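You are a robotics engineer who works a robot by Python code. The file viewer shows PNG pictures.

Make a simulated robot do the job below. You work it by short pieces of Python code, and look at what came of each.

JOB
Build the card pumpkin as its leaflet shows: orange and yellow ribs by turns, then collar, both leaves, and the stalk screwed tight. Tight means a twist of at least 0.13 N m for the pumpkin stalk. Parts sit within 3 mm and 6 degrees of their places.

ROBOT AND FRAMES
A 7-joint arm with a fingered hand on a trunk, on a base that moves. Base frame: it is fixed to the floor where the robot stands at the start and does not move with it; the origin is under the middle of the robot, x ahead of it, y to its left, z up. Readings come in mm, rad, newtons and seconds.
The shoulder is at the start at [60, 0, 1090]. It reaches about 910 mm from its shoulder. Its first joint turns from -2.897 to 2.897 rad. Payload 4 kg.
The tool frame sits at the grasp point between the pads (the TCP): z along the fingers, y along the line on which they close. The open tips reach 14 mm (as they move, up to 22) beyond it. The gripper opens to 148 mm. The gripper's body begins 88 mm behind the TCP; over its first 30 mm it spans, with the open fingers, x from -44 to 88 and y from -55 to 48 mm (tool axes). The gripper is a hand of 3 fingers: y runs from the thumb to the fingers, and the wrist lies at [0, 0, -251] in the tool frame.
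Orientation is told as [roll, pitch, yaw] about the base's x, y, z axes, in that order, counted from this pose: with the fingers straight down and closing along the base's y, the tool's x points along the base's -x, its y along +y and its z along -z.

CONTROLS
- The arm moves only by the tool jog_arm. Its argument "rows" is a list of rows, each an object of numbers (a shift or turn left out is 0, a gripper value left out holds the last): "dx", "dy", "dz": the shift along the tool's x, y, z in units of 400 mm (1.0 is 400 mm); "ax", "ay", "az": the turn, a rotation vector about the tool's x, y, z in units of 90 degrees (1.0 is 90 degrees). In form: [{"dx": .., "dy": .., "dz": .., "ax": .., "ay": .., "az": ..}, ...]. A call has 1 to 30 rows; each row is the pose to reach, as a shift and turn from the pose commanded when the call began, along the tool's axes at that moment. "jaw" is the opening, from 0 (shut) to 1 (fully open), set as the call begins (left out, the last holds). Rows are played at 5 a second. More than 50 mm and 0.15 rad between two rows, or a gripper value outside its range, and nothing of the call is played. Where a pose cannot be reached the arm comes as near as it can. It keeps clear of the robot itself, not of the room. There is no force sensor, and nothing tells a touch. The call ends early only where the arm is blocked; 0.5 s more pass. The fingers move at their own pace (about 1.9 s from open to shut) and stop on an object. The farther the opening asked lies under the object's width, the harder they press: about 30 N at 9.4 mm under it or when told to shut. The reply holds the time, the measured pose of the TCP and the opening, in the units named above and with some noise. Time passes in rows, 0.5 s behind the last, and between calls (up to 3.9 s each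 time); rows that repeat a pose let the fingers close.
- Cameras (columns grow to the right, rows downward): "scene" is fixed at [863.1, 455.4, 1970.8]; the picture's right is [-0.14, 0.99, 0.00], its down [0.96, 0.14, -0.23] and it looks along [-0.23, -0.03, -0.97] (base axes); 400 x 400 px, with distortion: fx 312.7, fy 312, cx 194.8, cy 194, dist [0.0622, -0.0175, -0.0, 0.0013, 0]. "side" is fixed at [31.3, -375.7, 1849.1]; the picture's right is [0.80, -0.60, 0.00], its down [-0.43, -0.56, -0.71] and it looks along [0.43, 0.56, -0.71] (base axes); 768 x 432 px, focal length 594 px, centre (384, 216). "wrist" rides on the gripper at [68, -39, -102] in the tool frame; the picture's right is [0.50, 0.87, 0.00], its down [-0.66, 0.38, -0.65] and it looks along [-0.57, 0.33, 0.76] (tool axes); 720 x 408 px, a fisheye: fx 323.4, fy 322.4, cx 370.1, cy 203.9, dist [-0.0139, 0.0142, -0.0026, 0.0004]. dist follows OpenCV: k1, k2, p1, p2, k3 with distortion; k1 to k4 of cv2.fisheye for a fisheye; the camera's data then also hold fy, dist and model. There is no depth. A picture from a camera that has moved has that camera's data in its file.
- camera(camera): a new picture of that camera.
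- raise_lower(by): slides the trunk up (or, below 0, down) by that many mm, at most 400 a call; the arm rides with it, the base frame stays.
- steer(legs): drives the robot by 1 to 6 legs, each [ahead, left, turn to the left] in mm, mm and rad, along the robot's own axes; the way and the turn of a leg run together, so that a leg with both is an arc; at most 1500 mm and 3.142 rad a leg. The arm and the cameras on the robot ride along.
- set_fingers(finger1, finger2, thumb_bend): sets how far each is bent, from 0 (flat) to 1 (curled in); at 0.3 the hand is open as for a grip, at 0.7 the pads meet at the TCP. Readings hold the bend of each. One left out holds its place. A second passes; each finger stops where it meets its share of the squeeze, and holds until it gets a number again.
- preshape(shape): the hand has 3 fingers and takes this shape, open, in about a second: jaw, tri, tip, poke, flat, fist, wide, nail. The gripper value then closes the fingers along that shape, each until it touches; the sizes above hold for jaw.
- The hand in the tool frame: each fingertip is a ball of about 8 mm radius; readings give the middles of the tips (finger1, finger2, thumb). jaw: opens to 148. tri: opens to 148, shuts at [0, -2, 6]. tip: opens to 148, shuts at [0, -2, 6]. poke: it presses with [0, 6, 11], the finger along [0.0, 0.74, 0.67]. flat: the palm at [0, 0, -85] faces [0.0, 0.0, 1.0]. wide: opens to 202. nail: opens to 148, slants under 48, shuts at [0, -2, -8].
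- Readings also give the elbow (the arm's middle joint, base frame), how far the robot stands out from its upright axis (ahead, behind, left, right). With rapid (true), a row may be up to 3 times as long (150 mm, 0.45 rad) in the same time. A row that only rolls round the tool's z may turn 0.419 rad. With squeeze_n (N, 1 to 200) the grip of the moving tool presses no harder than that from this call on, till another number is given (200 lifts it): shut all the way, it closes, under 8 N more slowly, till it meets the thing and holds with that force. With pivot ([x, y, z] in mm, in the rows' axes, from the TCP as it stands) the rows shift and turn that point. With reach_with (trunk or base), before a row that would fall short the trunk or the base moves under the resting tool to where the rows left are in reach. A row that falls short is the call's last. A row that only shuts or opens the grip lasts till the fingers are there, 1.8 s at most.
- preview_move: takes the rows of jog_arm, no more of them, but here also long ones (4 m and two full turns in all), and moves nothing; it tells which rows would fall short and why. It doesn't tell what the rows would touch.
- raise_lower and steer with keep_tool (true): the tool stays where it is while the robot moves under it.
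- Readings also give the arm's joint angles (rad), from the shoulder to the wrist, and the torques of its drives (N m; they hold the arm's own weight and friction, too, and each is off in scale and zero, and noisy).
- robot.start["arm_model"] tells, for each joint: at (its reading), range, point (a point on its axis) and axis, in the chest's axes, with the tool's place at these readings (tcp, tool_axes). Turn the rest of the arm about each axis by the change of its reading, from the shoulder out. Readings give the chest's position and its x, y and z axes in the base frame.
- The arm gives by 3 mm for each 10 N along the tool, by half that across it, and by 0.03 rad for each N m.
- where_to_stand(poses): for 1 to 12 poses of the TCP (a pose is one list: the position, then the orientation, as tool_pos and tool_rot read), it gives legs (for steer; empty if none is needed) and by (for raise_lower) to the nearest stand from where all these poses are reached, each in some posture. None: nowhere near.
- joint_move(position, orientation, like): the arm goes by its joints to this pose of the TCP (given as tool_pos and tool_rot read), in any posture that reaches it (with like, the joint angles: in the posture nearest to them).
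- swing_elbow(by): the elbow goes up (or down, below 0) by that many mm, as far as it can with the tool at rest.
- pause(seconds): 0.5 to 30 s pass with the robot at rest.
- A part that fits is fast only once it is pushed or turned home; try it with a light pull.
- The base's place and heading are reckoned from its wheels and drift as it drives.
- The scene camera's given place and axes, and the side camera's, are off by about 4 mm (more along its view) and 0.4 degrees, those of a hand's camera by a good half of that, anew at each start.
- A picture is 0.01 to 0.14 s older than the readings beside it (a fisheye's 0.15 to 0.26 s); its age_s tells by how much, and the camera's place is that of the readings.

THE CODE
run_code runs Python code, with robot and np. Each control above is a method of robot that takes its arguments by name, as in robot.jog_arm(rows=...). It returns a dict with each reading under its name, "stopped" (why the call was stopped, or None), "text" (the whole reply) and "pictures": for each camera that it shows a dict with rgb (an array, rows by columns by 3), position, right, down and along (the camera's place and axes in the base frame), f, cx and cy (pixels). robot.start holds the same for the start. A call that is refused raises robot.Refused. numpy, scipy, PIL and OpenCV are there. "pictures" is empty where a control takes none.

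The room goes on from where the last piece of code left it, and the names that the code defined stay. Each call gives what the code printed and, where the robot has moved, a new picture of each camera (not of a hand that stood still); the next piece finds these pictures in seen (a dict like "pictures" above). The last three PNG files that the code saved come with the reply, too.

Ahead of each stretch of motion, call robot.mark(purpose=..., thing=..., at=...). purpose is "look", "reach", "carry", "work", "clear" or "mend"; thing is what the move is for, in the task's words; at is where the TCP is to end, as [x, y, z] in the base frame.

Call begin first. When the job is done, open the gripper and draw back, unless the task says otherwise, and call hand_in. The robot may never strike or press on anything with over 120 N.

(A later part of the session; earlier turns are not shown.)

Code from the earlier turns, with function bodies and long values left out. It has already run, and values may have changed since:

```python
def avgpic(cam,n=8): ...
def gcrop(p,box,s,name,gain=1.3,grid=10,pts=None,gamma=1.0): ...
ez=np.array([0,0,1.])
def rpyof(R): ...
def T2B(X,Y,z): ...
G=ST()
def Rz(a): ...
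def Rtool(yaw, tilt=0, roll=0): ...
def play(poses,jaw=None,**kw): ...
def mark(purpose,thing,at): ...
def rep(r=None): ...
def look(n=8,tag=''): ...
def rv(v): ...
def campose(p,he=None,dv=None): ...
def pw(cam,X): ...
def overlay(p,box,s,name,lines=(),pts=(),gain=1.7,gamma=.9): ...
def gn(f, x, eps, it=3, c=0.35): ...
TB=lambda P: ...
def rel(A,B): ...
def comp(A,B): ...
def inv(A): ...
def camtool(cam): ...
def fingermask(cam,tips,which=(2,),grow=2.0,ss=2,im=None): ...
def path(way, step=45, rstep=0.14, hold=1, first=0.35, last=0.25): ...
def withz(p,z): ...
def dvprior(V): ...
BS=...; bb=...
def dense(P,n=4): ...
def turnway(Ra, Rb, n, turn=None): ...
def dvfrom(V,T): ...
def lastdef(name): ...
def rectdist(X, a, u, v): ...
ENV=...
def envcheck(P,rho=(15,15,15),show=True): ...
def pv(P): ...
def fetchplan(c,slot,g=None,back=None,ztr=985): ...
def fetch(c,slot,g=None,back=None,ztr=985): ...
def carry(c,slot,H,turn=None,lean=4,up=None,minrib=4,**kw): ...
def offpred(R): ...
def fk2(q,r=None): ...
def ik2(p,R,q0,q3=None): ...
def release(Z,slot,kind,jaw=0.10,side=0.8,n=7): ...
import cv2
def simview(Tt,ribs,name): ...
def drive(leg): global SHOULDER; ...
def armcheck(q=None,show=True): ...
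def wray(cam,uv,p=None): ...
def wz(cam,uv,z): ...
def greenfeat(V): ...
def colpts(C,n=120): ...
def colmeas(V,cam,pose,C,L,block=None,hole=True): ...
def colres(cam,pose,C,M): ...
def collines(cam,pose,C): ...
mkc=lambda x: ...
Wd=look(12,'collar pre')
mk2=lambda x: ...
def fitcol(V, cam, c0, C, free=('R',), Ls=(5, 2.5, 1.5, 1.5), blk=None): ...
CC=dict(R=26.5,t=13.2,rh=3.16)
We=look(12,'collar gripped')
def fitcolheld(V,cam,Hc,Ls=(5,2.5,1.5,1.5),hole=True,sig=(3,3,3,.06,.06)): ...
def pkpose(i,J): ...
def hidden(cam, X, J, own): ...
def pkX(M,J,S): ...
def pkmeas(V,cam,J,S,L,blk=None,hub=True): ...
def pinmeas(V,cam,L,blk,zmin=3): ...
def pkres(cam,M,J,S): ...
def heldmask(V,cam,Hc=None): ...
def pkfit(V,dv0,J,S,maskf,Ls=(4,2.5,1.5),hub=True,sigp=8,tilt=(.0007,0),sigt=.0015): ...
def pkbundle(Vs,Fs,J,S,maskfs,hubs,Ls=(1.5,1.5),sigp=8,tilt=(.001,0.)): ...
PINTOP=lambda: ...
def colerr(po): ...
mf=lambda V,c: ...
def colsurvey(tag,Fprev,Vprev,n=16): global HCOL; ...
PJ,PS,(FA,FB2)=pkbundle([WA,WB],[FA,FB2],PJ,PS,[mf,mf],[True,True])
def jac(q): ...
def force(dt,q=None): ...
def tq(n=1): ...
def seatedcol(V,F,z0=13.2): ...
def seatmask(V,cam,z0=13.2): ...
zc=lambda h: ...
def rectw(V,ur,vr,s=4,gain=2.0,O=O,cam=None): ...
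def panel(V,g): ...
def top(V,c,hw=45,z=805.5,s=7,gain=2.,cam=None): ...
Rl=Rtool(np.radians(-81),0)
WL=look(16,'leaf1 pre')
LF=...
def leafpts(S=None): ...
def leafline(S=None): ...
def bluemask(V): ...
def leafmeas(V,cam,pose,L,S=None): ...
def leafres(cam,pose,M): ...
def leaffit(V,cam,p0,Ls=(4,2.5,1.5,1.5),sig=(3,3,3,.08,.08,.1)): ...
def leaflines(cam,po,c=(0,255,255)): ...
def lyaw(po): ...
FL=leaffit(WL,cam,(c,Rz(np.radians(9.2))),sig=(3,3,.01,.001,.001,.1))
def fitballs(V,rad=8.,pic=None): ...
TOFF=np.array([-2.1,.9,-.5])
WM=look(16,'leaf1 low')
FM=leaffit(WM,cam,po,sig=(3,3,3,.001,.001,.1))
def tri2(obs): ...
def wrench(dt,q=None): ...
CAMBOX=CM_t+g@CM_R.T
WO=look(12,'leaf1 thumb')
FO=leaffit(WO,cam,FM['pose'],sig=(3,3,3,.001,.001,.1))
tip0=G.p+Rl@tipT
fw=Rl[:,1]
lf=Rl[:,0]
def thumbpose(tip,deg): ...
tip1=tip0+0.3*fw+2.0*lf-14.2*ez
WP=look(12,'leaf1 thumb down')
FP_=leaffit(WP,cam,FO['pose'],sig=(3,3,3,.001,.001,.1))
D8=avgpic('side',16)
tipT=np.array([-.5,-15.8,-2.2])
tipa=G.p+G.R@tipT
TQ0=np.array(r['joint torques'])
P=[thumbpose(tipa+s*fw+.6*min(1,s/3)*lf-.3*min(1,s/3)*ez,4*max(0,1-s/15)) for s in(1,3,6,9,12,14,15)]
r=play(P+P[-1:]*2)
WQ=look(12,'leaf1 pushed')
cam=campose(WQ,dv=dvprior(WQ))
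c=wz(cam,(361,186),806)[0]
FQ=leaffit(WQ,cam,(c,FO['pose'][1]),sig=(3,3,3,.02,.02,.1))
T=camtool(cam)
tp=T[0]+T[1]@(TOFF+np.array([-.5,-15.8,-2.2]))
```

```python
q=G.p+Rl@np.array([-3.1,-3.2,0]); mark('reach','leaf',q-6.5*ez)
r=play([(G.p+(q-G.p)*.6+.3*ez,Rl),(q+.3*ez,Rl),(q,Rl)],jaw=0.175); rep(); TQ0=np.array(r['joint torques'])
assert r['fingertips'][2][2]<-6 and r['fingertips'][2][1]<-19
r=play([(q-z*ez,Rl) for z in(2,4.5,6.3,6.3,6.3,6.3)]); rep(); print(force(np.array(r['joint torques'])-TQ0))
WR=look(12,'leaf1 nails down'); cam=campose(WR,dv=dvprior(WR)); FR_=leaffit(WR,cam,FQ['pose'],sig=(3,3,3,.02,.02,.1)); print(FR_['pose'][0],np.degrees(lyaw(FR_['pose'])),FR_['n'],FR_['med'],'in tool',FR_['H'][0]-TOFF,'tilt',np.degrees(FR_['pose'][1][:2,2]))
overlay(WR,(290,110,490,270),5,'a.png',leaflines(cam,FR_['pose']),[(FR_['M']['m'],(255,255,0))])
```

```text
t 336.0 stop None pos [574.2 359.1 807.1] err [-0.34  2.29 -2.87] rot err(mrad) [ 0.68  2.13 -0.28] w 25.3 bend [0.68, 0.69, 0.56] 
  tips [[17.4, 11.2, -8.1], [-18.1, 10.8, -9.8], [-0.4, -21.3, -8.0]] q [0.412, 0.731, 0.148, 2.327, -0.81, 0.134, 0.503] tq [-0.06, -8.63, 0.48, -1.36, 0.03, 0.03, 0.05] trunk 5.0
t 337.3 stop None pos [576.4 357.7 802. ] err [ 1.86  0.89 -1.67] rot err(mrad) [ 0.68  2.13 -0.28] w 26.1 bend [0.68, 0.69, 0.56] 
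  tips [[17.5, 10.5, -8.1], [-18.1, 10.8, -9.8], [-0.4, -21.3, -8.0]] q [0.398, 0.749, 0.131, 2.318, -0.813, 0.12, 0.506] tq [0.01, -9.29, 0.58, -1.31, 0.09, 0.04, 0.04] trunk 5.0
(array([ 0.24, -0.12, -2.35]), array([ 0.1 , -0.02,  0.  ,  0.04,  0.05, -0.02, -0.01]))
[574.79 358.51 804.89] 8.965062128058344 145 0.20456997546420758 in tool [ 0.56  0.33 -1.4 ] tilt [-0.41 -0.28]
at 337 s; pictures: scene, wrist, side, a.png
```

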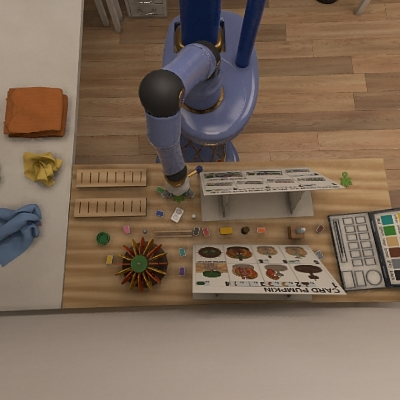

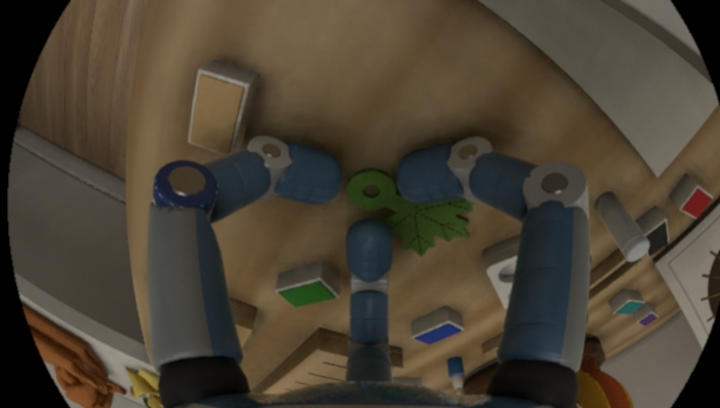

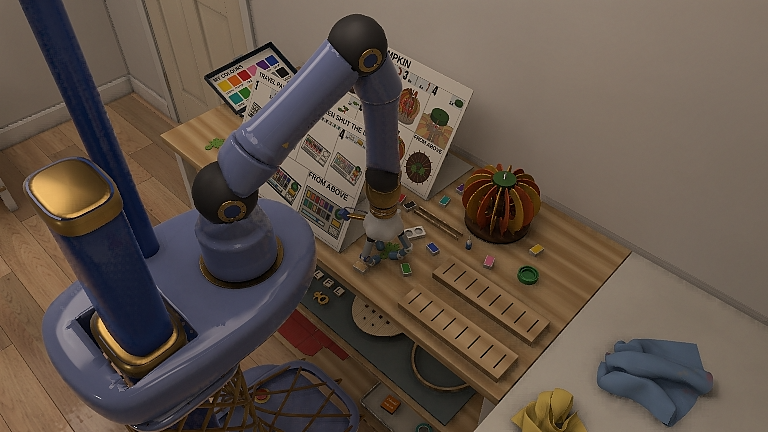

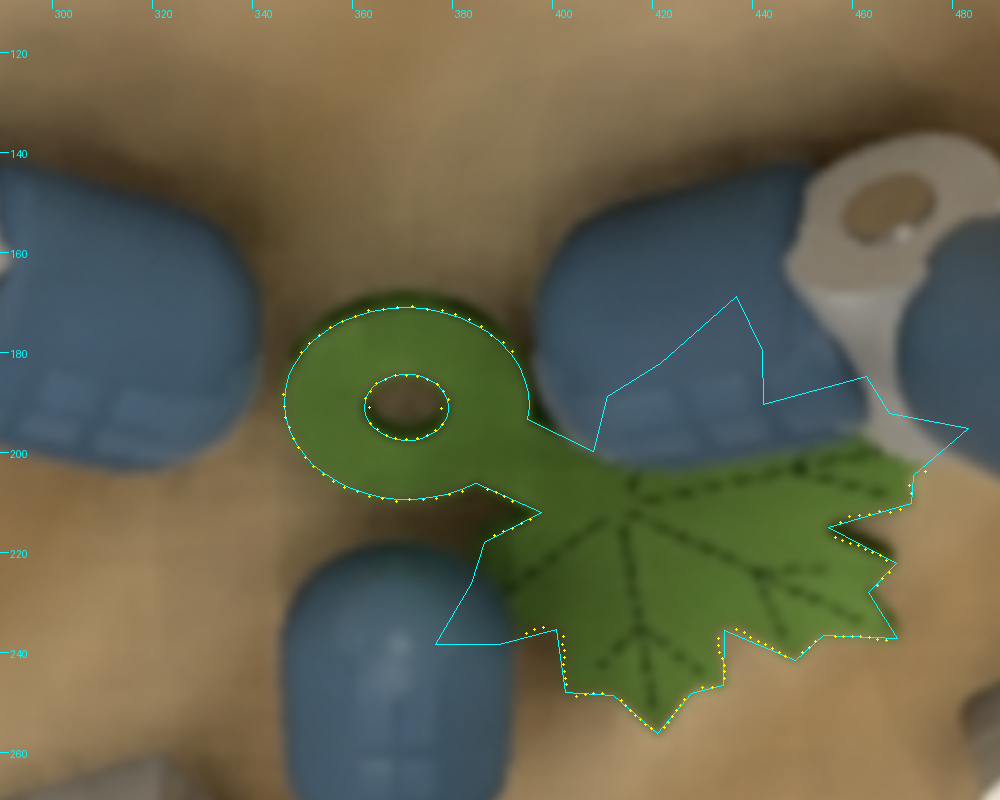

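```python
TQ0=np.array(r['joint torques']); q=G.p+Rl@np.array([.3,-.3,0]); mark('reach','leaf',q-2.5*ez)
r=play([(q-z*ez,Rl) for z in(1.3,2.5,2.5,2.5)]); rep(); print(force(np.array(r['joint torques'])-TQ0))
WR=look(12,'leaf1 nails down 2'); cam=campose(WR,dv=dvprior(WR)); FR_=leaffit(WR,cam,FR_['pose'],sig=(3,3,3,.02,.02,.1)); print(FR_['pose'][0],np.degrees(lyaw(FR_['pose'])),FR_['n'],FR_['med'],'in tool',FR_['H'][0]-TOFF,'tilt',np.degrees(FR_['pose'][1][:2,2]))
overlay(WR,(290,110,490,270),5,'a.png',leaflines(cam,FR_['pose']),[(FR_['M']['m'],(255,255,0))])
```

```text
t 338.4 stop None pos [576.5 359.2 799.4] err [ 2.31  2.14 -1.77] rot err(mrad) [ 0.68  2.13 -0.28] w 26.1 bend [0.68, 0.69, 0.56] 
  tips [[17.5, 10.5, -8.1], [-18.1, 10.8, -9.8], [-0.4, -21.3, -8.0]] q [0.384, 0.756, 0.12, 2.316, -0.813, 0.112, 0.513] tq [-0.1, -8.92, 0.21, -1.27, 0.05, -0.04, 0.04] trunk 5.0
(array([-0.38,  0.27,  2.  ]), array([-0.18, -0.11, -0.23,  0.16, -0.03, -0.05, -0.  ]))
[575.04 358.48 804.96] 8.92404440088183 157 0.2157047870248748 in tool [-0.57  0.09 -4.05] tilt [-0.47 -0.29]
at 338 s; pictures: scene, wrist, side, a.png
```

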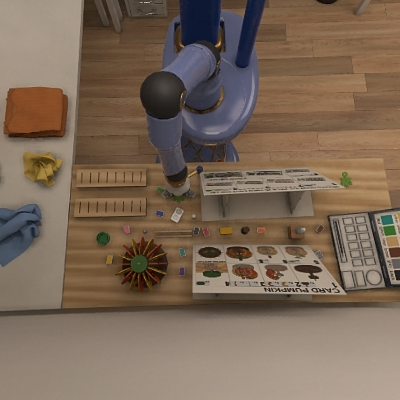

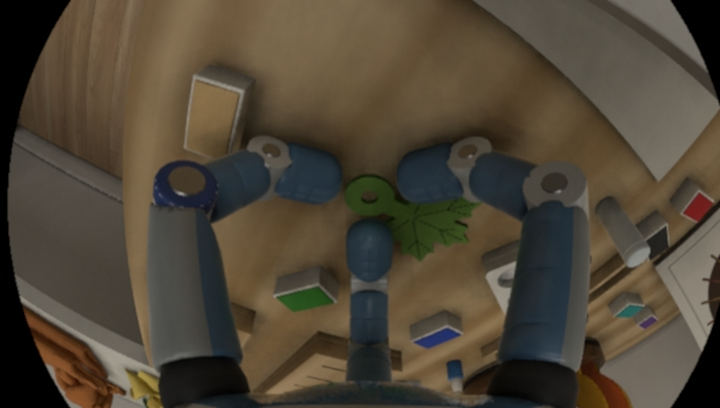

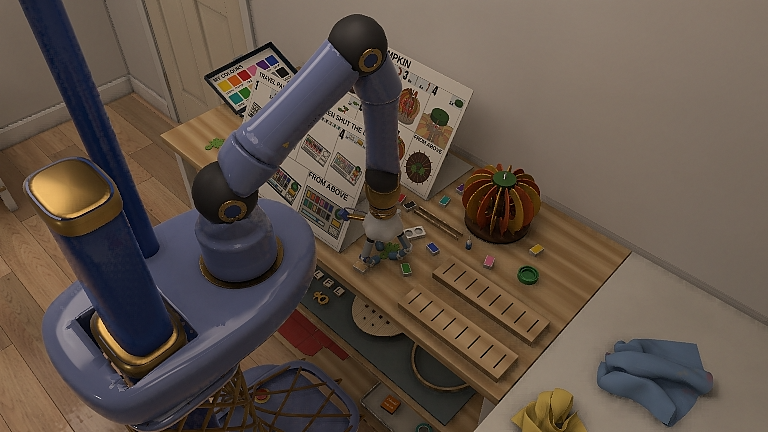

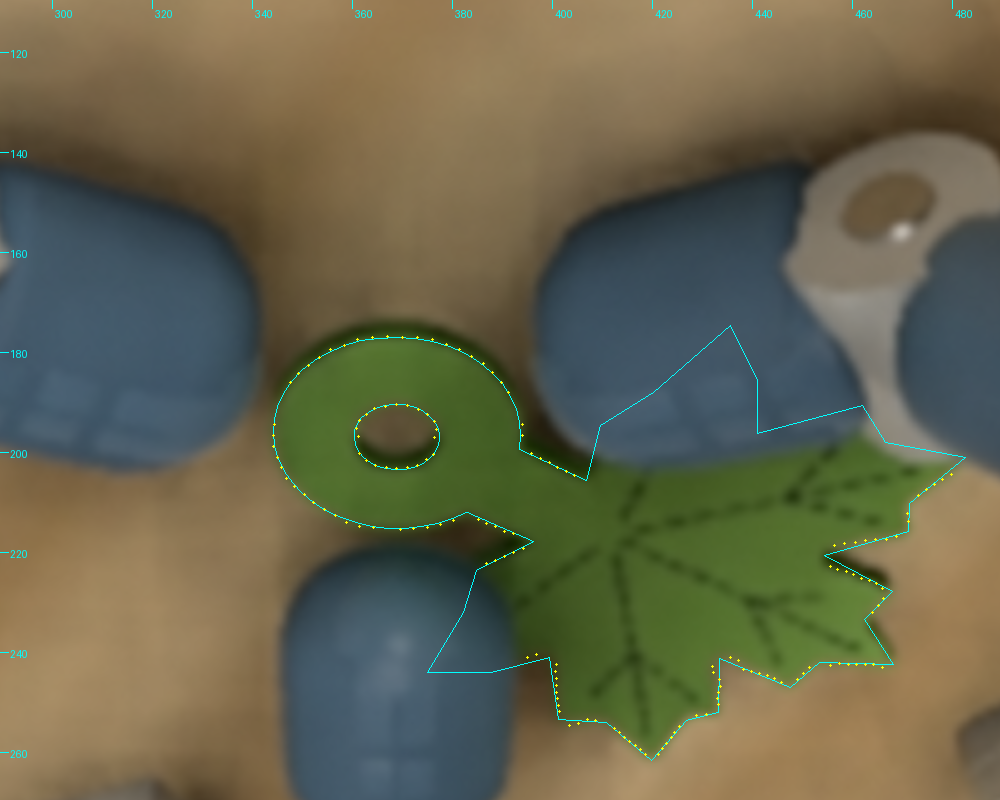

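```python
TQ0=(TQ0+np.array(r['joint torques']))/2; q=G.p+Rl@np.array([0,-.5,0]); mark('reach','leaf',q-2.5*ez)
r=play([(q-z*ez,Rl) for z in(1.3,2.5,2.5,2.5)]); rep(); print(force(np.array(r['joint torques'])-TQ0))
WR=look(12,'leaf1 nails down 3'); cam=campose(WR,dv=dvprior(WR)); FR_=leaffit(WR,cam,FR_['pose'],sig=(3,3,3,.02,.02,.1)); print(FR_['pose'][0],np.degrees(lyaw(FR_['pose'])),FR_['n'],FR_['med'],'in tool',FR_['H'][0]-TOFF,'tilt',np.degrees(FR_['pose'][1][:2,2]))
overlay(WR,(290,110,490,270),5,'a.png',leaflines(cam,FR_['pose']),[(FR_['M']['m'],(255,255,0))])
```

```text
t 339.8 stop None pos [576.2 358.7 800.2] err [2.5  1.72 1.53] rot err(mrad) [ 1.98  0.31 -0.28] w 26.2 bend [0.69, 0.69, 0.56] 
  tips [[18.0, 10.4, -8.8], [-18.1, 10.8, -9.8], [-0.4, -21.3, -8.0]] q [0.379, 0.757, 0.112, 2.32, -0.815, 0.101, 0.513] tq [0.1, -7.61, -0.5, -0.41, 0.06, 0.52, 0.05] trunk 5.0
(array([1.54, 1.22, 3.39]), array([-0.29,  0.  , -0.13, -0.08, -0.01,  0.03,  0.01]))
[575.46 358.23 804.87] 9.174502614317966 149 0.21443712941432969 in tool [-0.52  0.73 -4.4 ] tilt [-0.56 -0.46]
at 340 s; pictures: scene, wrist, side, a.png
```

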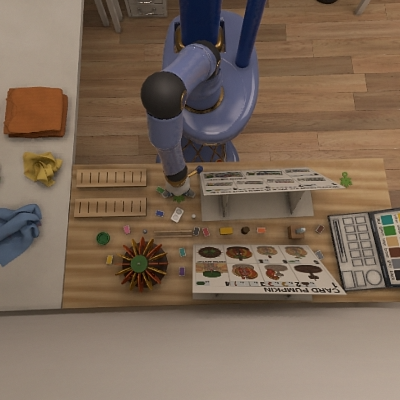

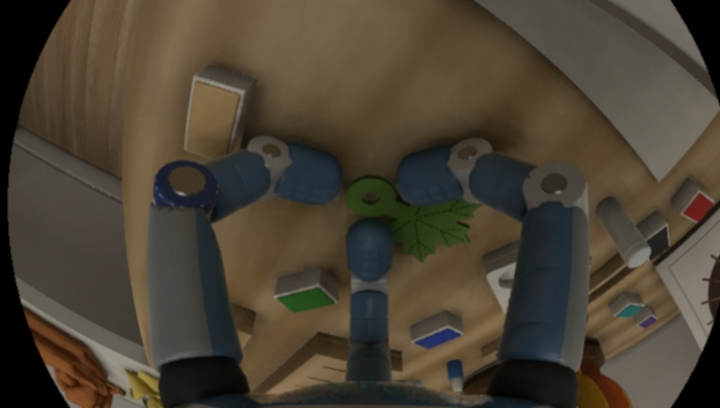

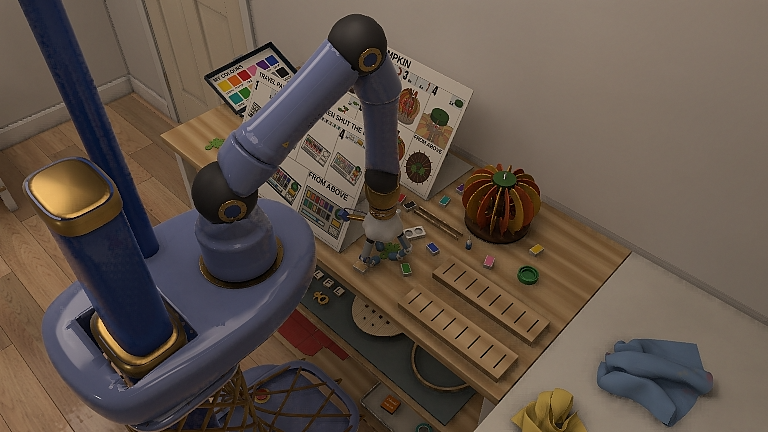

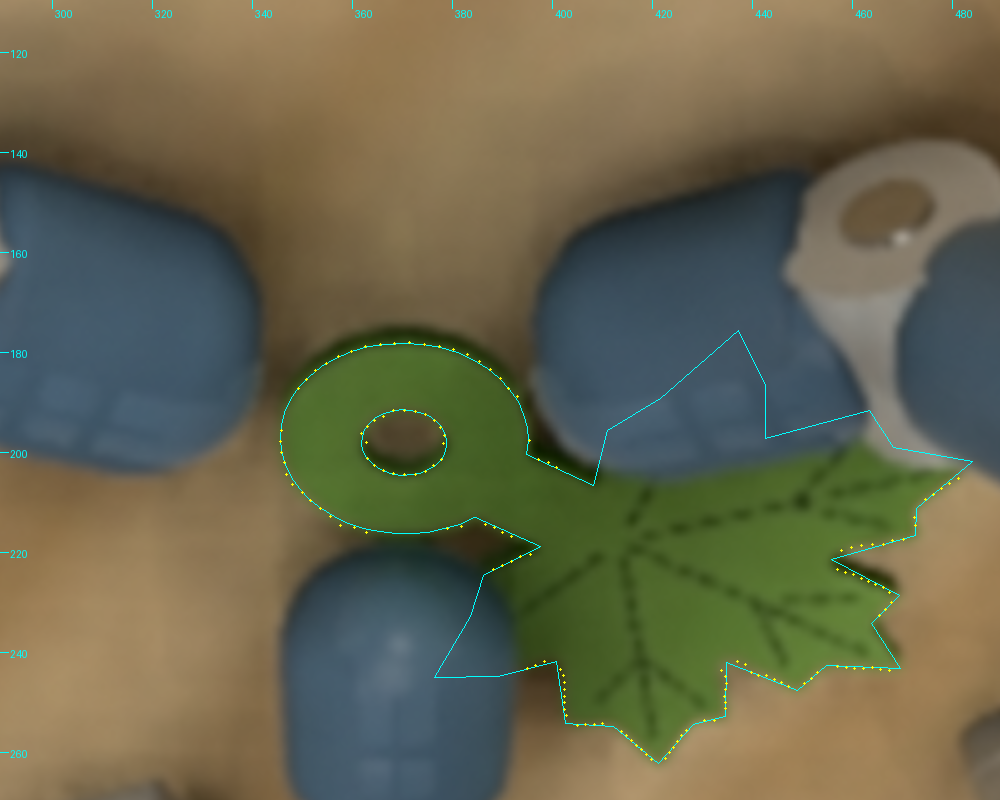

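```python
mark('reach','leaf',G.p); r=play([(G.p,Rl)],jaw=0.0,squeeze_n=5); rep(); print(force(np.array(r['joint torques'])-TQ0))
WS=look(12,'leaf1 shut'); cam=campose(WS,dv=dvprior(WS)); FS=leaffit(WS,cam,FR_['pose'],Ls=(7,4,2.5,1.5,1.5),sig=(3,3,3,.08,.08,.1)); print(FS['pose'][0],np.degrees(lyaw(FS['pose'])),FS['n'],FS['med'],'in tool',FS['H'][0]-TOFF,'tilt',np.degrees(FS['pose'][1][:2,2]))
overlay(WS,(290,110,490,270),5,'a.png',leaflines(cam,FS['pose']),[(FS['M']['m'],(255,255,0))])
```

```text
t 340.5 stop None pos [575.7 358.3 800.4] err [2.   1.32 1.73] rot err(mrad) [ 1.98  0.31 -0.28] w 15.6 bend [0.71, 0.71, 0.6] 
  tips [[13.3, 8.5, -7.4], [-14.5, 7.9, -8.0], [0.2, -13.9, -7.4]] q [0.375, 0.756, 0.108, 2.321, -0.815, 0.099, 0.515] tq [0.49, -7.09, 0.39, -0.26, 0.12, 0.32, 0.01] trunk 5.0
(array([1.43, 0.18, 4.68]), array([ 0.43,  0.07,  0.3 , -0.04,  0.03,  0.01, -0.03]))
[575.89 358.95 804.5 ] 8.304066806124972 127 0.20226654282551196 in tool [ 0.35  1.66 -3.87] tilt [-0.73 -0.34]
at 340 s; pictures: scene, wrist, side, a.png
```

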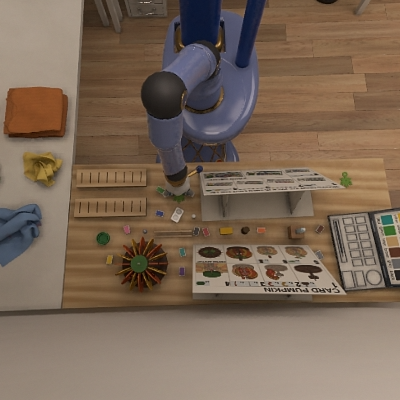

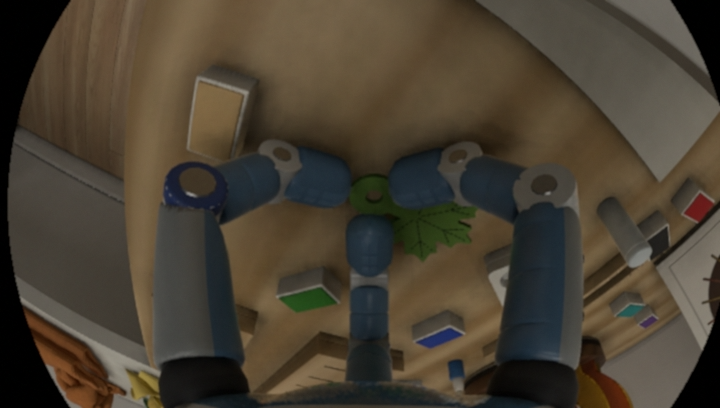

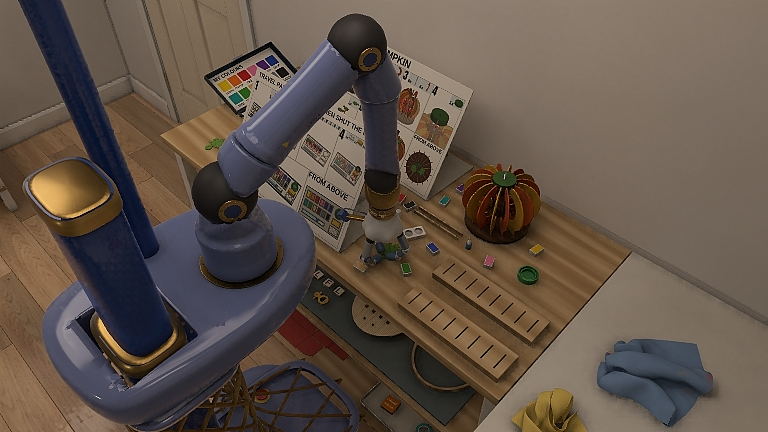

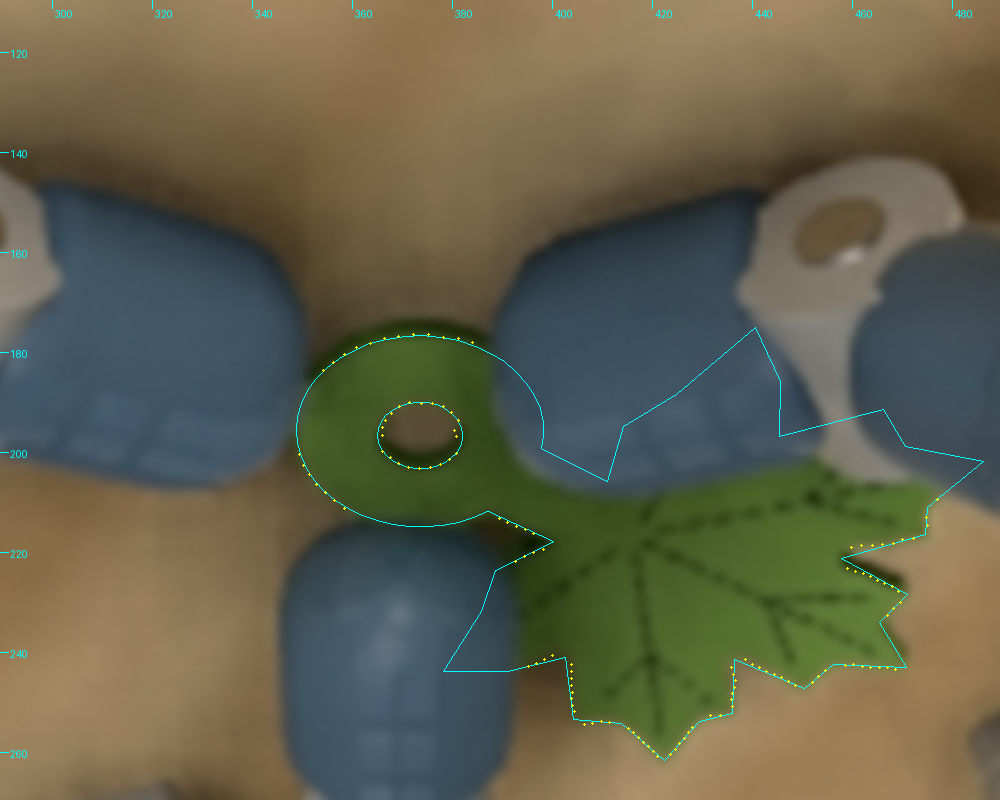

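```python
q=G.p.copy(); mark('carry','leaf',T2B(902,146,960))
r=play([(q+z*ez,Rl) for z in(0,2,6,14,22,30,33,33,33)]); rep()
WT=look(12,'leaf1 lifted'); cam=campose(WT,dv=dvprior(WT)); FT=leaffit(WT,cam,comp(camtool(cam),FS['H']),Ls=(7,4,2.5,1.5,1.5),sig=(3,3,3,.15,.15,.1)); print(FT['pose'][0],np.degrees(lyaw(FT['pose'])),FT['n'],FT['med'],'in tool',FT['H'][0]-TOFF,'tilt',np.degrees(FT['pose'][1][:2,2]))
overlay(WT,(290,110,490,270),5,'a.png',leaflines(cam,FT['pose']),[(FT['M']['m'],(255,255,0))])
```

```text
t 342.4 stop None pos [575.  358.2 830.2] err [ 1.3   1.22 -1.47] rot err(mrad) [ 1.66  2.29 -0.28] w 14.7 bend [0.71, 0.71, 0.6] 
  tips [[13.9, 7.6, -8.4], [-13.9, 7.2, -7.6], [0.1, -13.6, -9.4]] q [0.489, 0.665, 0.232, 2.346, -0.773, 0.202, 0.457] tq [0.21, -8.15, 0.97, -1.89, 0.04, -0.03, 0.01] trunk 5.0
[574.14 358.75 835.37] 8.493302603089099 109 0.2195032290606618 in tool [ 0.55  0.07 -3.69] tilt [ 0.22 -0.27]
at 342 s; pictures: scene, wrist, side, a.png
```

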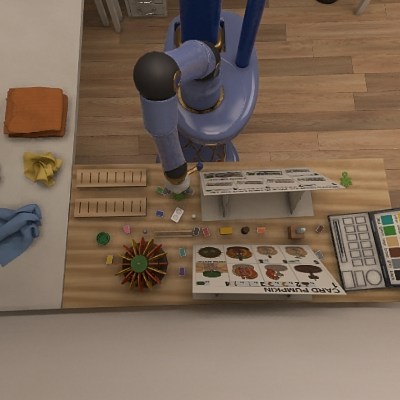

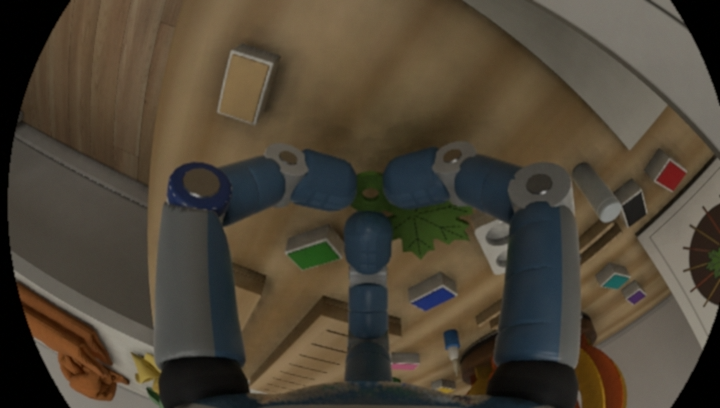

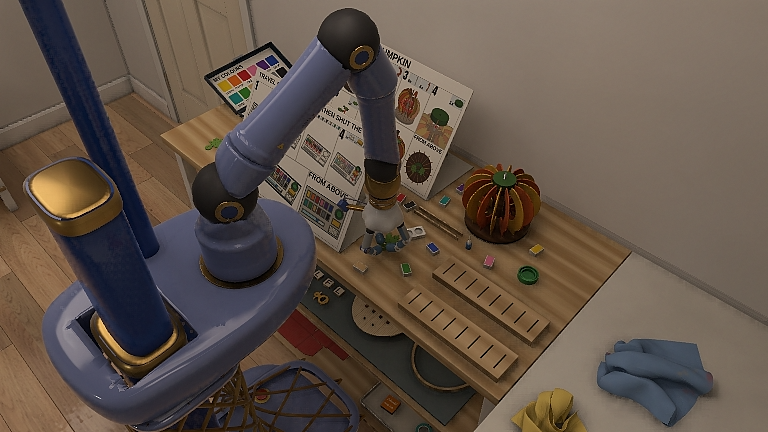

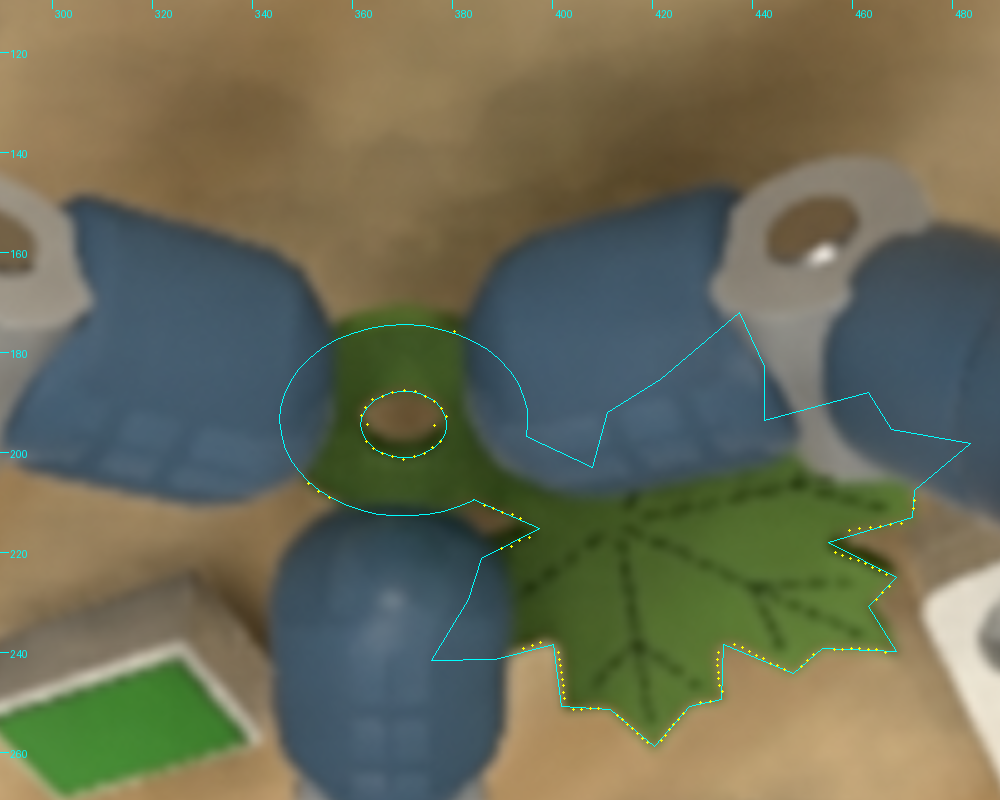

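```python
for V in(Wd,We):
    cam=campose(V,dv=dvprior(V)); c0=wz(cam,(365.5,138) if V is Wd else (379,186.5),816)[0]
    x,M,med=fitcol(V,cam,c0,CC,blk=fingermask(cam,V['r']['fingertips'],(0,1,2))); zt=x[2]-x[3]
    best=None
    for dx in(-3,0,3):
      for dy in(-3,0,3):
        try: F=leaffit(V,cam,(withz(T2B(568+dx,907+dy,0),zt+2.2),Rz(np.radians(9.2))),Ls=(7,4,2.5,1.5,1.5),sig=(5,5,5,.001,.001,.1))
        except Exception as e: continue
        sc=(np.abs(F['d'])<.4).sum()
        if best is None or sc>best[0]: best=(sc,F)
    F=best[1]; k=(cam[0][2]-zt-2.2)/(cam[0][2]-F['pose'][0][2]); print('table',zt,'leaf',TB(F['pose'][0]),np.degrees(lyaw(F['pose'])),F['n'],F['med'],F['sd'][2],'scale',k)
overlay(We,(400,0,570,90),6,'a.png',leaflines(cam,F['pose']),[(F['M']['m'],(255,255,0))])
```

```text
table 802.0521801444564 leaf [[567.5  907.12 806.43]] 8.94381444943681 62 0.2332122685965908 0.884413524151314 scale 1.0147428845966333
table 801.1184329942558 leaf [[568.42 907.66 803.91]] 8.933502214940562 88 0.3502415817449547 0.27590538943083 scale 1.0050676921491974
at 342 s; pictures: a.png
```

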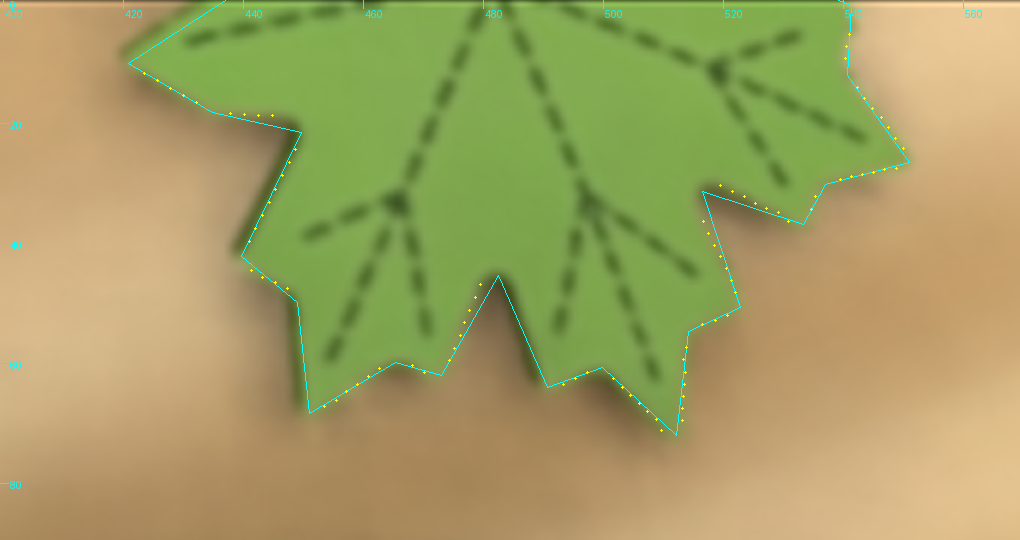

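```python
src='''
def leafpts(S=None):
    S=S or LF; h=S['half']; poly=np.vstack([h*[1,-1],h[-2::-1]]); P=[];N=[];K=[]; h0=LF0['half']; p0=np.vstack([h0*[1,-1],h0[-2::-1]])
    for a,b,l0 in zip(poly[:-1],poly[1:],np.linalg.norm(np.diff(p0,axis=0),axis=1)):
        l=np.linalg.norm(b-a); t=(b-a)/l
        for s in np.linspace(1.1,l-1.1,max(2,int(l0/.9)-1)): P.append(a+s*t); N.append([t[1],-t[0]]); K.append('body')
    for q in np.radians(np.linspace(32,328,46)): e=np.array([np.cos(q),np.sin(q)]); P.append(S['R']*e); N.append(e); K.append('ring')
    for q in np.radians(np.arange(0,360,15)): e=np.array([np.cos(q),np.sin(q)]); P.append(S['rh']*e); N.append(-e); K.append('hole')
    z=np.zeros((len(P),1)); return np.c_[np.array(P),z],np.c_[np.array(N),z],np.array(K)
'''
LF0=dict(LF); open('lib41.py','w').write(src); exec(src)
obs=[]
for V,p,zfix in((Wd,(withz(T2B(567.5,907.1,0),806.4),Rz(np.radians(8.9))),804.25),(We,(withz(T2B(568.4,907.7,0),803.9),Rz(np.radians(8.9))),803.32),(WL,FL['pose'],None),(WM,FM['pose'],None),(WO,FO['pose'],None),(WP,FP_['pose'],None),(WQ,FQ['pose'],None),(WR,FR_['pose'],None),(WS,FS['pose'],None)):
    obs.append((V,campose(V,dv=dvprior(V)),p,zfix))
x=np.r_[LF0['half'].ravel(),LF0['R'],LF0['rh'],np.concatenate([np.r_[o[2][0],lyaw(o[2])] for o in obs])]; x0=x.copy()
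def un(x):
    h=x[:32].reshape(16,2).copy(); h[-1,1]=0; return dict(half=h,R=x[32],rh=x[33],t=2.2),[(v[:3],Rz(v[3])) for v in x[34:].reshape(-1,4)]
for it in range(3):
    S,PO=un(x); Ms=[leafmeas(o[0],o[1],po,1.5,S) for o,po in zip(obs,PO)]
    def f(x):
        S,PO=un(x); Pl=leafpts(S)[0]
        return np.concatenate([((pw(o[1],po[0]+Pl[M['i']]@po[1].T)-M['m'])*M['n']).sum(1) for o,po,M in zip(obs,PO,Ms)]),np.r_[(x[:34]-x0[:34])/1.5,[(po[0][2]-o[3])/.3 for o,po in zip(obs,PO) if o[3]]]
    x,Cv=gn(f,x,1e-4,2); print(np.median(np.abs(f(x)[0])))
S,PO=un(x); print(S['half'].round(1).tolist(),S['R'],S['rh'],np.sqrt(Cv[32,32])); print([round(po[0][2],1) for po in PO]); print('at contact',rel(camtool(obs[7][1]),PO[7])[0]-TOFF)
LF=S
cam=campose(WT,dv=dvprior(WT)); FT=leaffit(WT,cam,FT['pose'],sig=(3,3,3,.15,.15,.1)); print(FT['n'],FT['med'],'in tool',FT['H'][0]-TOFF,'tilt',np.degrees(FT['pose'][1][:2,2]),np.degrees(lyaw(FT['pose'])),FT['sd'])
```

```text
0.10904452772953283
0.11798151067052152
0.11783750426303537
[[8.9, 4.0], [15.7, 4.1], [13.1, 9.2], [15.2, 14.4], [16.3, 22.7], [21.4, 19.3], [24.6, 14.3], [30.8, 22.1], [34.2, 19.7], [42.1, 22.7], [40.8, 15.6], [43.5, 13.6], [36.6, 6.8], [46.9, 7.3], [47.0, 3.2], [54.4, 0.0]] 9.833735220822323 3.326478032724243 0.03722185303932831
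[np.float64(804.3), np.float64(803.4), np.float64(804.6), np.float64(804.2), np.float64(804.3), np.float64(804.5), np.float64(803.6), np.float64(804.0), np.float64(803.9)]
at contact [-1.14  1.1  -3.56]
105 0.1444512687966119 in tool [ 0.    0.41 -2.88] tilt [0.77 0.19] 8.033795168483904 [0.26 0.32 0.5  0.   0.01 0.  ]
at 342 s; pictures: none, as the robot has not moved
```

```python
src='''
TCPOFF=np.array([1.0,.6,-2.8])
def leaferr(po): return po[0]-LF['t']*po[1][:,2]-PINTOP(),np.degrees(po[1][:2,2]),np.degrees(lyaw(po)-bb[3])
SEATED=[]
def leafmask(V,cam):
    z=seatmask(V,cam,14.); z|=bluemask(V); T=camtool(cam)
    # fingers in any shape: wide bands from the tips outward
    for t in V['r']['fingertips']:
        t=np.array(t); e=np.r_[t[:2]/np.hypot(*t[:2]),0]
        for s,dz,r in[(k,-.45*k,11) for k in range(0,22,3)]+[(21+.55*k,-9.5-.83*k,12) for k in range(0,36,4)]:
            X=T[0]+T[1]@(t+TOFF+s*e+[0,0,dz]); q=pw(cam,X[None])[0]; cv2.circle(z,tuple(np.round((q+.5)*2-.5).astype(int).tolist()),int(2*335*r/np.linalg.norm(X-cam[0])),255,-1)
    for po in SEATED+([comp(T,HL)] if HL is not None else []):
        uv=pw(cam,po[0]+leafline()[0]@po[1].T); m=np.zeros_like(z); cv2.fillPoly(m,[np.round((uv+.5)*2-.5).astype(np.int32)],255); z|=cv2.dilate(m,np.ones((13,13),np.uint8))
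    return z
def leafsurvey(tag,T0=None,prev=None,n=16,Ls=(6,4,2.5,1.5,1.5),LLs=(4,2.5,1.5,1.5)):
    global HL
    V=look(n,tag)
    if prev is not None: T0=comp(comp(V['cmd'],inv(prev['V']['cmd'])),camtool(prev['F']['cam']))
    else: T0=(V['cmd'][0]+TCPOFF-V['cmd'][1]@TOFF,V['cmd'][1]); T0=(bb[:3]+Rz(-.012)@(T0[0]-bb[:3]),Rz(-.012)@T0[1])
    dv0=dvfrom(V,T0); F=pkfit(V,dv0,PJ,PS,leafmask,Ls=Ls,hub=False,sigp=3,tilt=(.0012,.0005),sigt=.002)
    print('pumpkin n',F['n'],'med %.2f'%F['med'],'vs expected',(F['dv']-dv0)*[1,1,1,1e3,1e3,1e3]); lines=[]; pts=[(F['M']['m'],(0,255,0))]; C=None
    if HL is not None:
        C=leaffit(V,F['cam'],comp(camtool(F['cam']),HL),Ls=LLs,sig=(1,1,.6,.05,.05,.05)); HL=C['H']; print(' leaf',C['n'],'%.2f'%C['med'],HL[0]-TOFF,'off pin',leaferr(C['pose']))
        lines=leaflines(F['cam'],C['pose']); pts.append((C['M']['m'],(255,255,0)))
    q=np.linspace(0,2*np.pi,30); e=np.c_[np.cos(q),np.sin(q),0*q]; lines+=[(pw(F['cam'],PINTOP()+2.3*e),(255,0,255)),(pw(F['cam'],bb[:3]+(BS['H']+14)*ez+26.67*e),(255,0,255))]
    overlay(V,(280,100,500,280),5,'a.png',lines,pts,gain=2.)
    return dict(V=V,F=F,C=C)
def leafcmd(theta,gap):
    yaw=bb[3]+.012+np.radians(theta); Ht=(HL[0]-TOFF,HL[1]); ry=np.arctan2(*(Rtool(0,0)@HL[1][:,0])[[1,0]]); R=Rtool(yaw-ry,0)
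    return PINTOP()+(gap+LF['t'])*ez-R@Ht[0]-TCPOFF,R
'''
open('lib42.py','w').write(src); exec(src)
HL=FT['H']; p1,R1=leafcmd(121,9); print(p1,rpyof(R1))
Rs=turnway(G.R,R1,3,2.1); a=withz(G.p,915); b=withz(p1,1010)
way=[(a,G.R,45),(withz(a+(b-a)*.33,975),Rs[0],50),(withz(a+(b-a)*.66,1005),Rs[1],50),(b,R1,28),(p1,R1)]
P=path(way,hold=3,first=.2,last=.15,rstep=.13); envcheck(P,(30,30,30)); t=pv(P); print(len(P),t[:60],min(rectdist(p+CAMBOX@R.T,*ENV['paint leaflet']).min() for p,R in dense(P))); assert t.startswith('every')
mark('carry','leaf',p1-22*ez); r=play(P); rep(); armcheck()
Y1=leafsurvey('leaf1 hover')
```

```text
[869.18 278.44 968.75] [0.  0.  0.7]
room {'pumpkin leaflet': 112, 'paint leaflet': 20, 'wall': 107}
25 every row is in reach
fingertips at the last pose, as now be 33.91009460981609
t 347.5 stop None pos [870.  279.1 966.2] err [ 0.82  0.66 -2.55] rot err(mrad) [2.29 1.94 0.89] w 14.5 bend [0.72, 0.72, 0.6] 
  tips [[12.8, 6.3, -7.9], [-13.2, 6.9, -8.9], [-0.3, -13.8, -8.7]] q [0.726, 1.196, 0.997, 0.93, -0.915, 1.384, -2.093] tq [-0.13, -13.87, 3.96, -3.38, -0.02, -0.11, 0.09] trunk 5.0
arm room {'pumpkin leaflet': 199, 'paint leaflet': 207, 'wall': 115} elbow [ 580.  163. 1257.]
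pumpkin n 559 med 0.21 vs expected [ 0.16 -2.03  0.41  1.97 -0.7   2.15]
 leaf 96 0.13 [ 0.02  0.15 -2.75] off pin (array([ 0.25, -1.98,  9.44]), array([-0.56,  0.14]), np.float64(122.1199320294087))
at 348 s; pictures: scene, wrist, side, a.png
```

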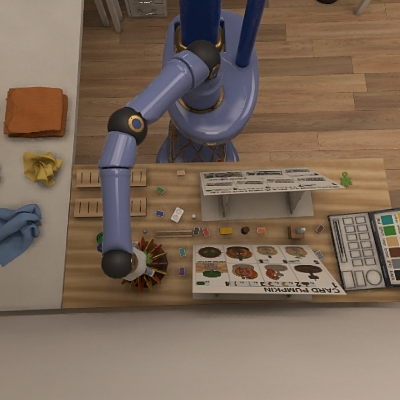

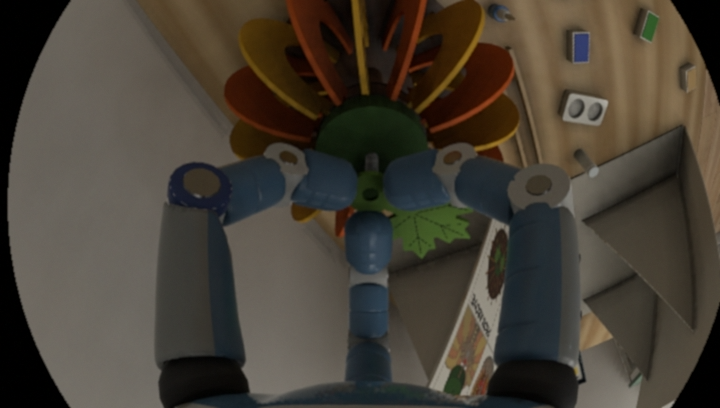

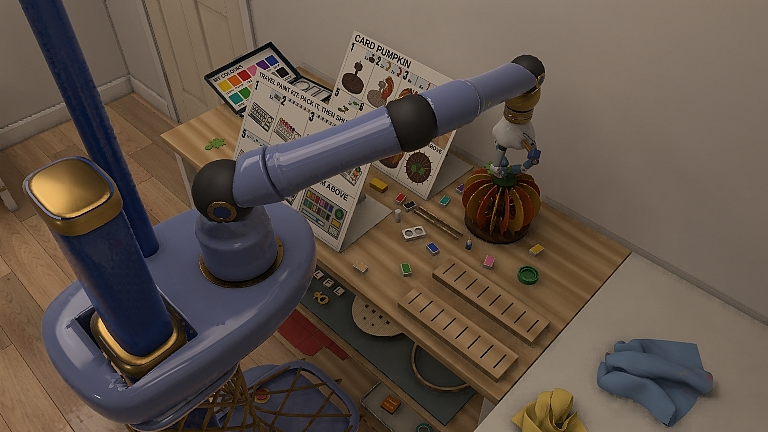

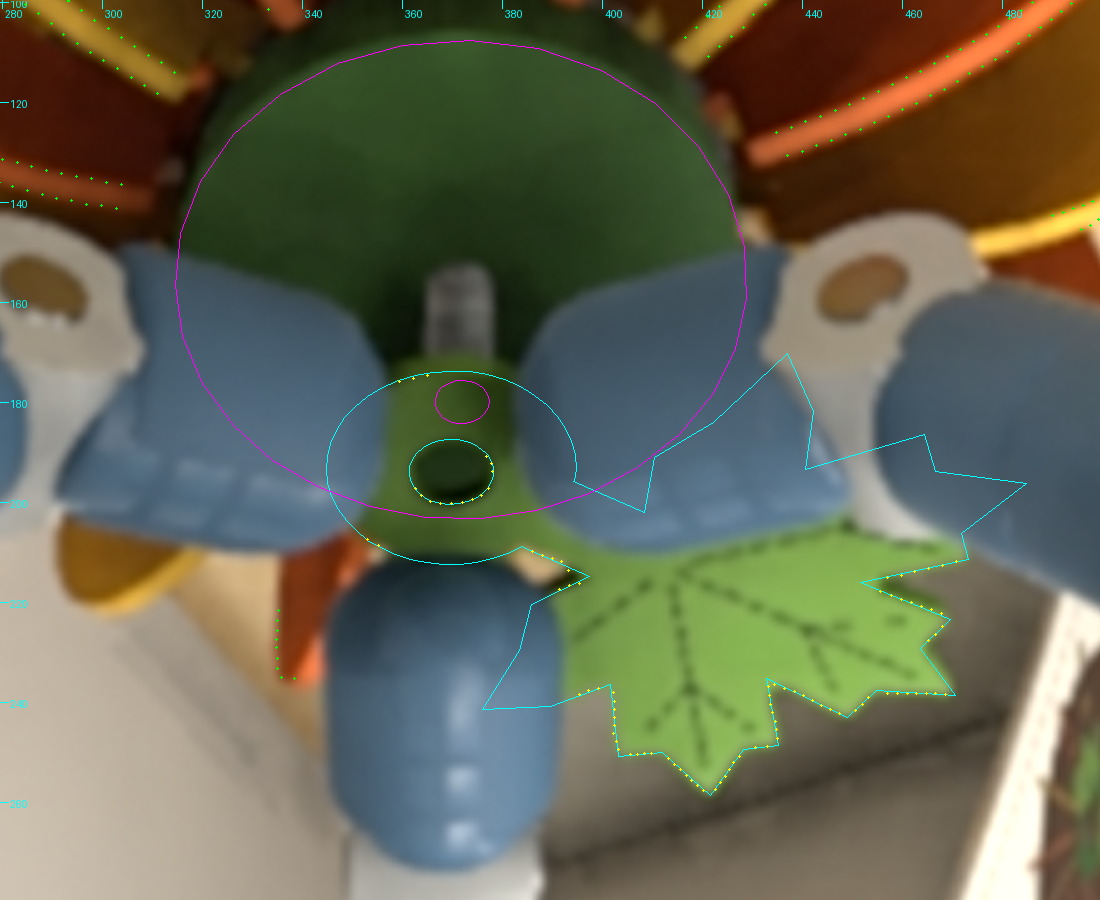

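```python
e,tl,th=leaferr(Y1['C']['pose']); R1=Rz(np.radians(121-th))@G.R; q=G.p-e*[1,1,0]; mark('carry','leaf',q-20*ez)
r=play([(q-z*ez,R1) for z in(2,5,e[2]-2,e[2]-2,e[2]-2,e[2]-2)]); rep(); TQ0=np.array(r['joint torques'])
Y2=leafsurvey('leaf1 trim',prev=Y1,Ls=(3,1.5,1.5))
C_=seatedcol(Y2['V'],Y2['F'],14.)
```

```text
t 348.8 stop None pos [869.8 281.7 960.3] err [ 0.86  1.28 -1.01] rot err(mrad) [3.59 0.35 2.44] w 14.3 bend [0.72, 0.72, 0.6] 
  tips [[12.8, 6.3, -7.9], [-13.2, 6.9, -8.9], [-0.3, -13.8, -8.7]] q [0.723, 1.203, 0.988, 0.937, -0.915, 1.37, -2.068] tq [-0.66, -13.5, 3.78, -4.07, -0.03, -0.06, -0.02] trunk 5.0
pumpkin n 562 med 0.19 vs expected [ 0.82  0.48  0.77 -0.35  0.46  0.91]
 leaf 107 0.18 [ 0.1  -0.22 -2.61] off pin (array([0.82, 0.21, 2.6 ]), array([ 0.14, -2.39]), np.float64(122.8830923576907))
collar top over hub 13.9 centre [-0.02 -0.72] tilt [-0.51 -0.11] 57 0.14
at 349 s; pictures: scene, wrist, side, a.png
```

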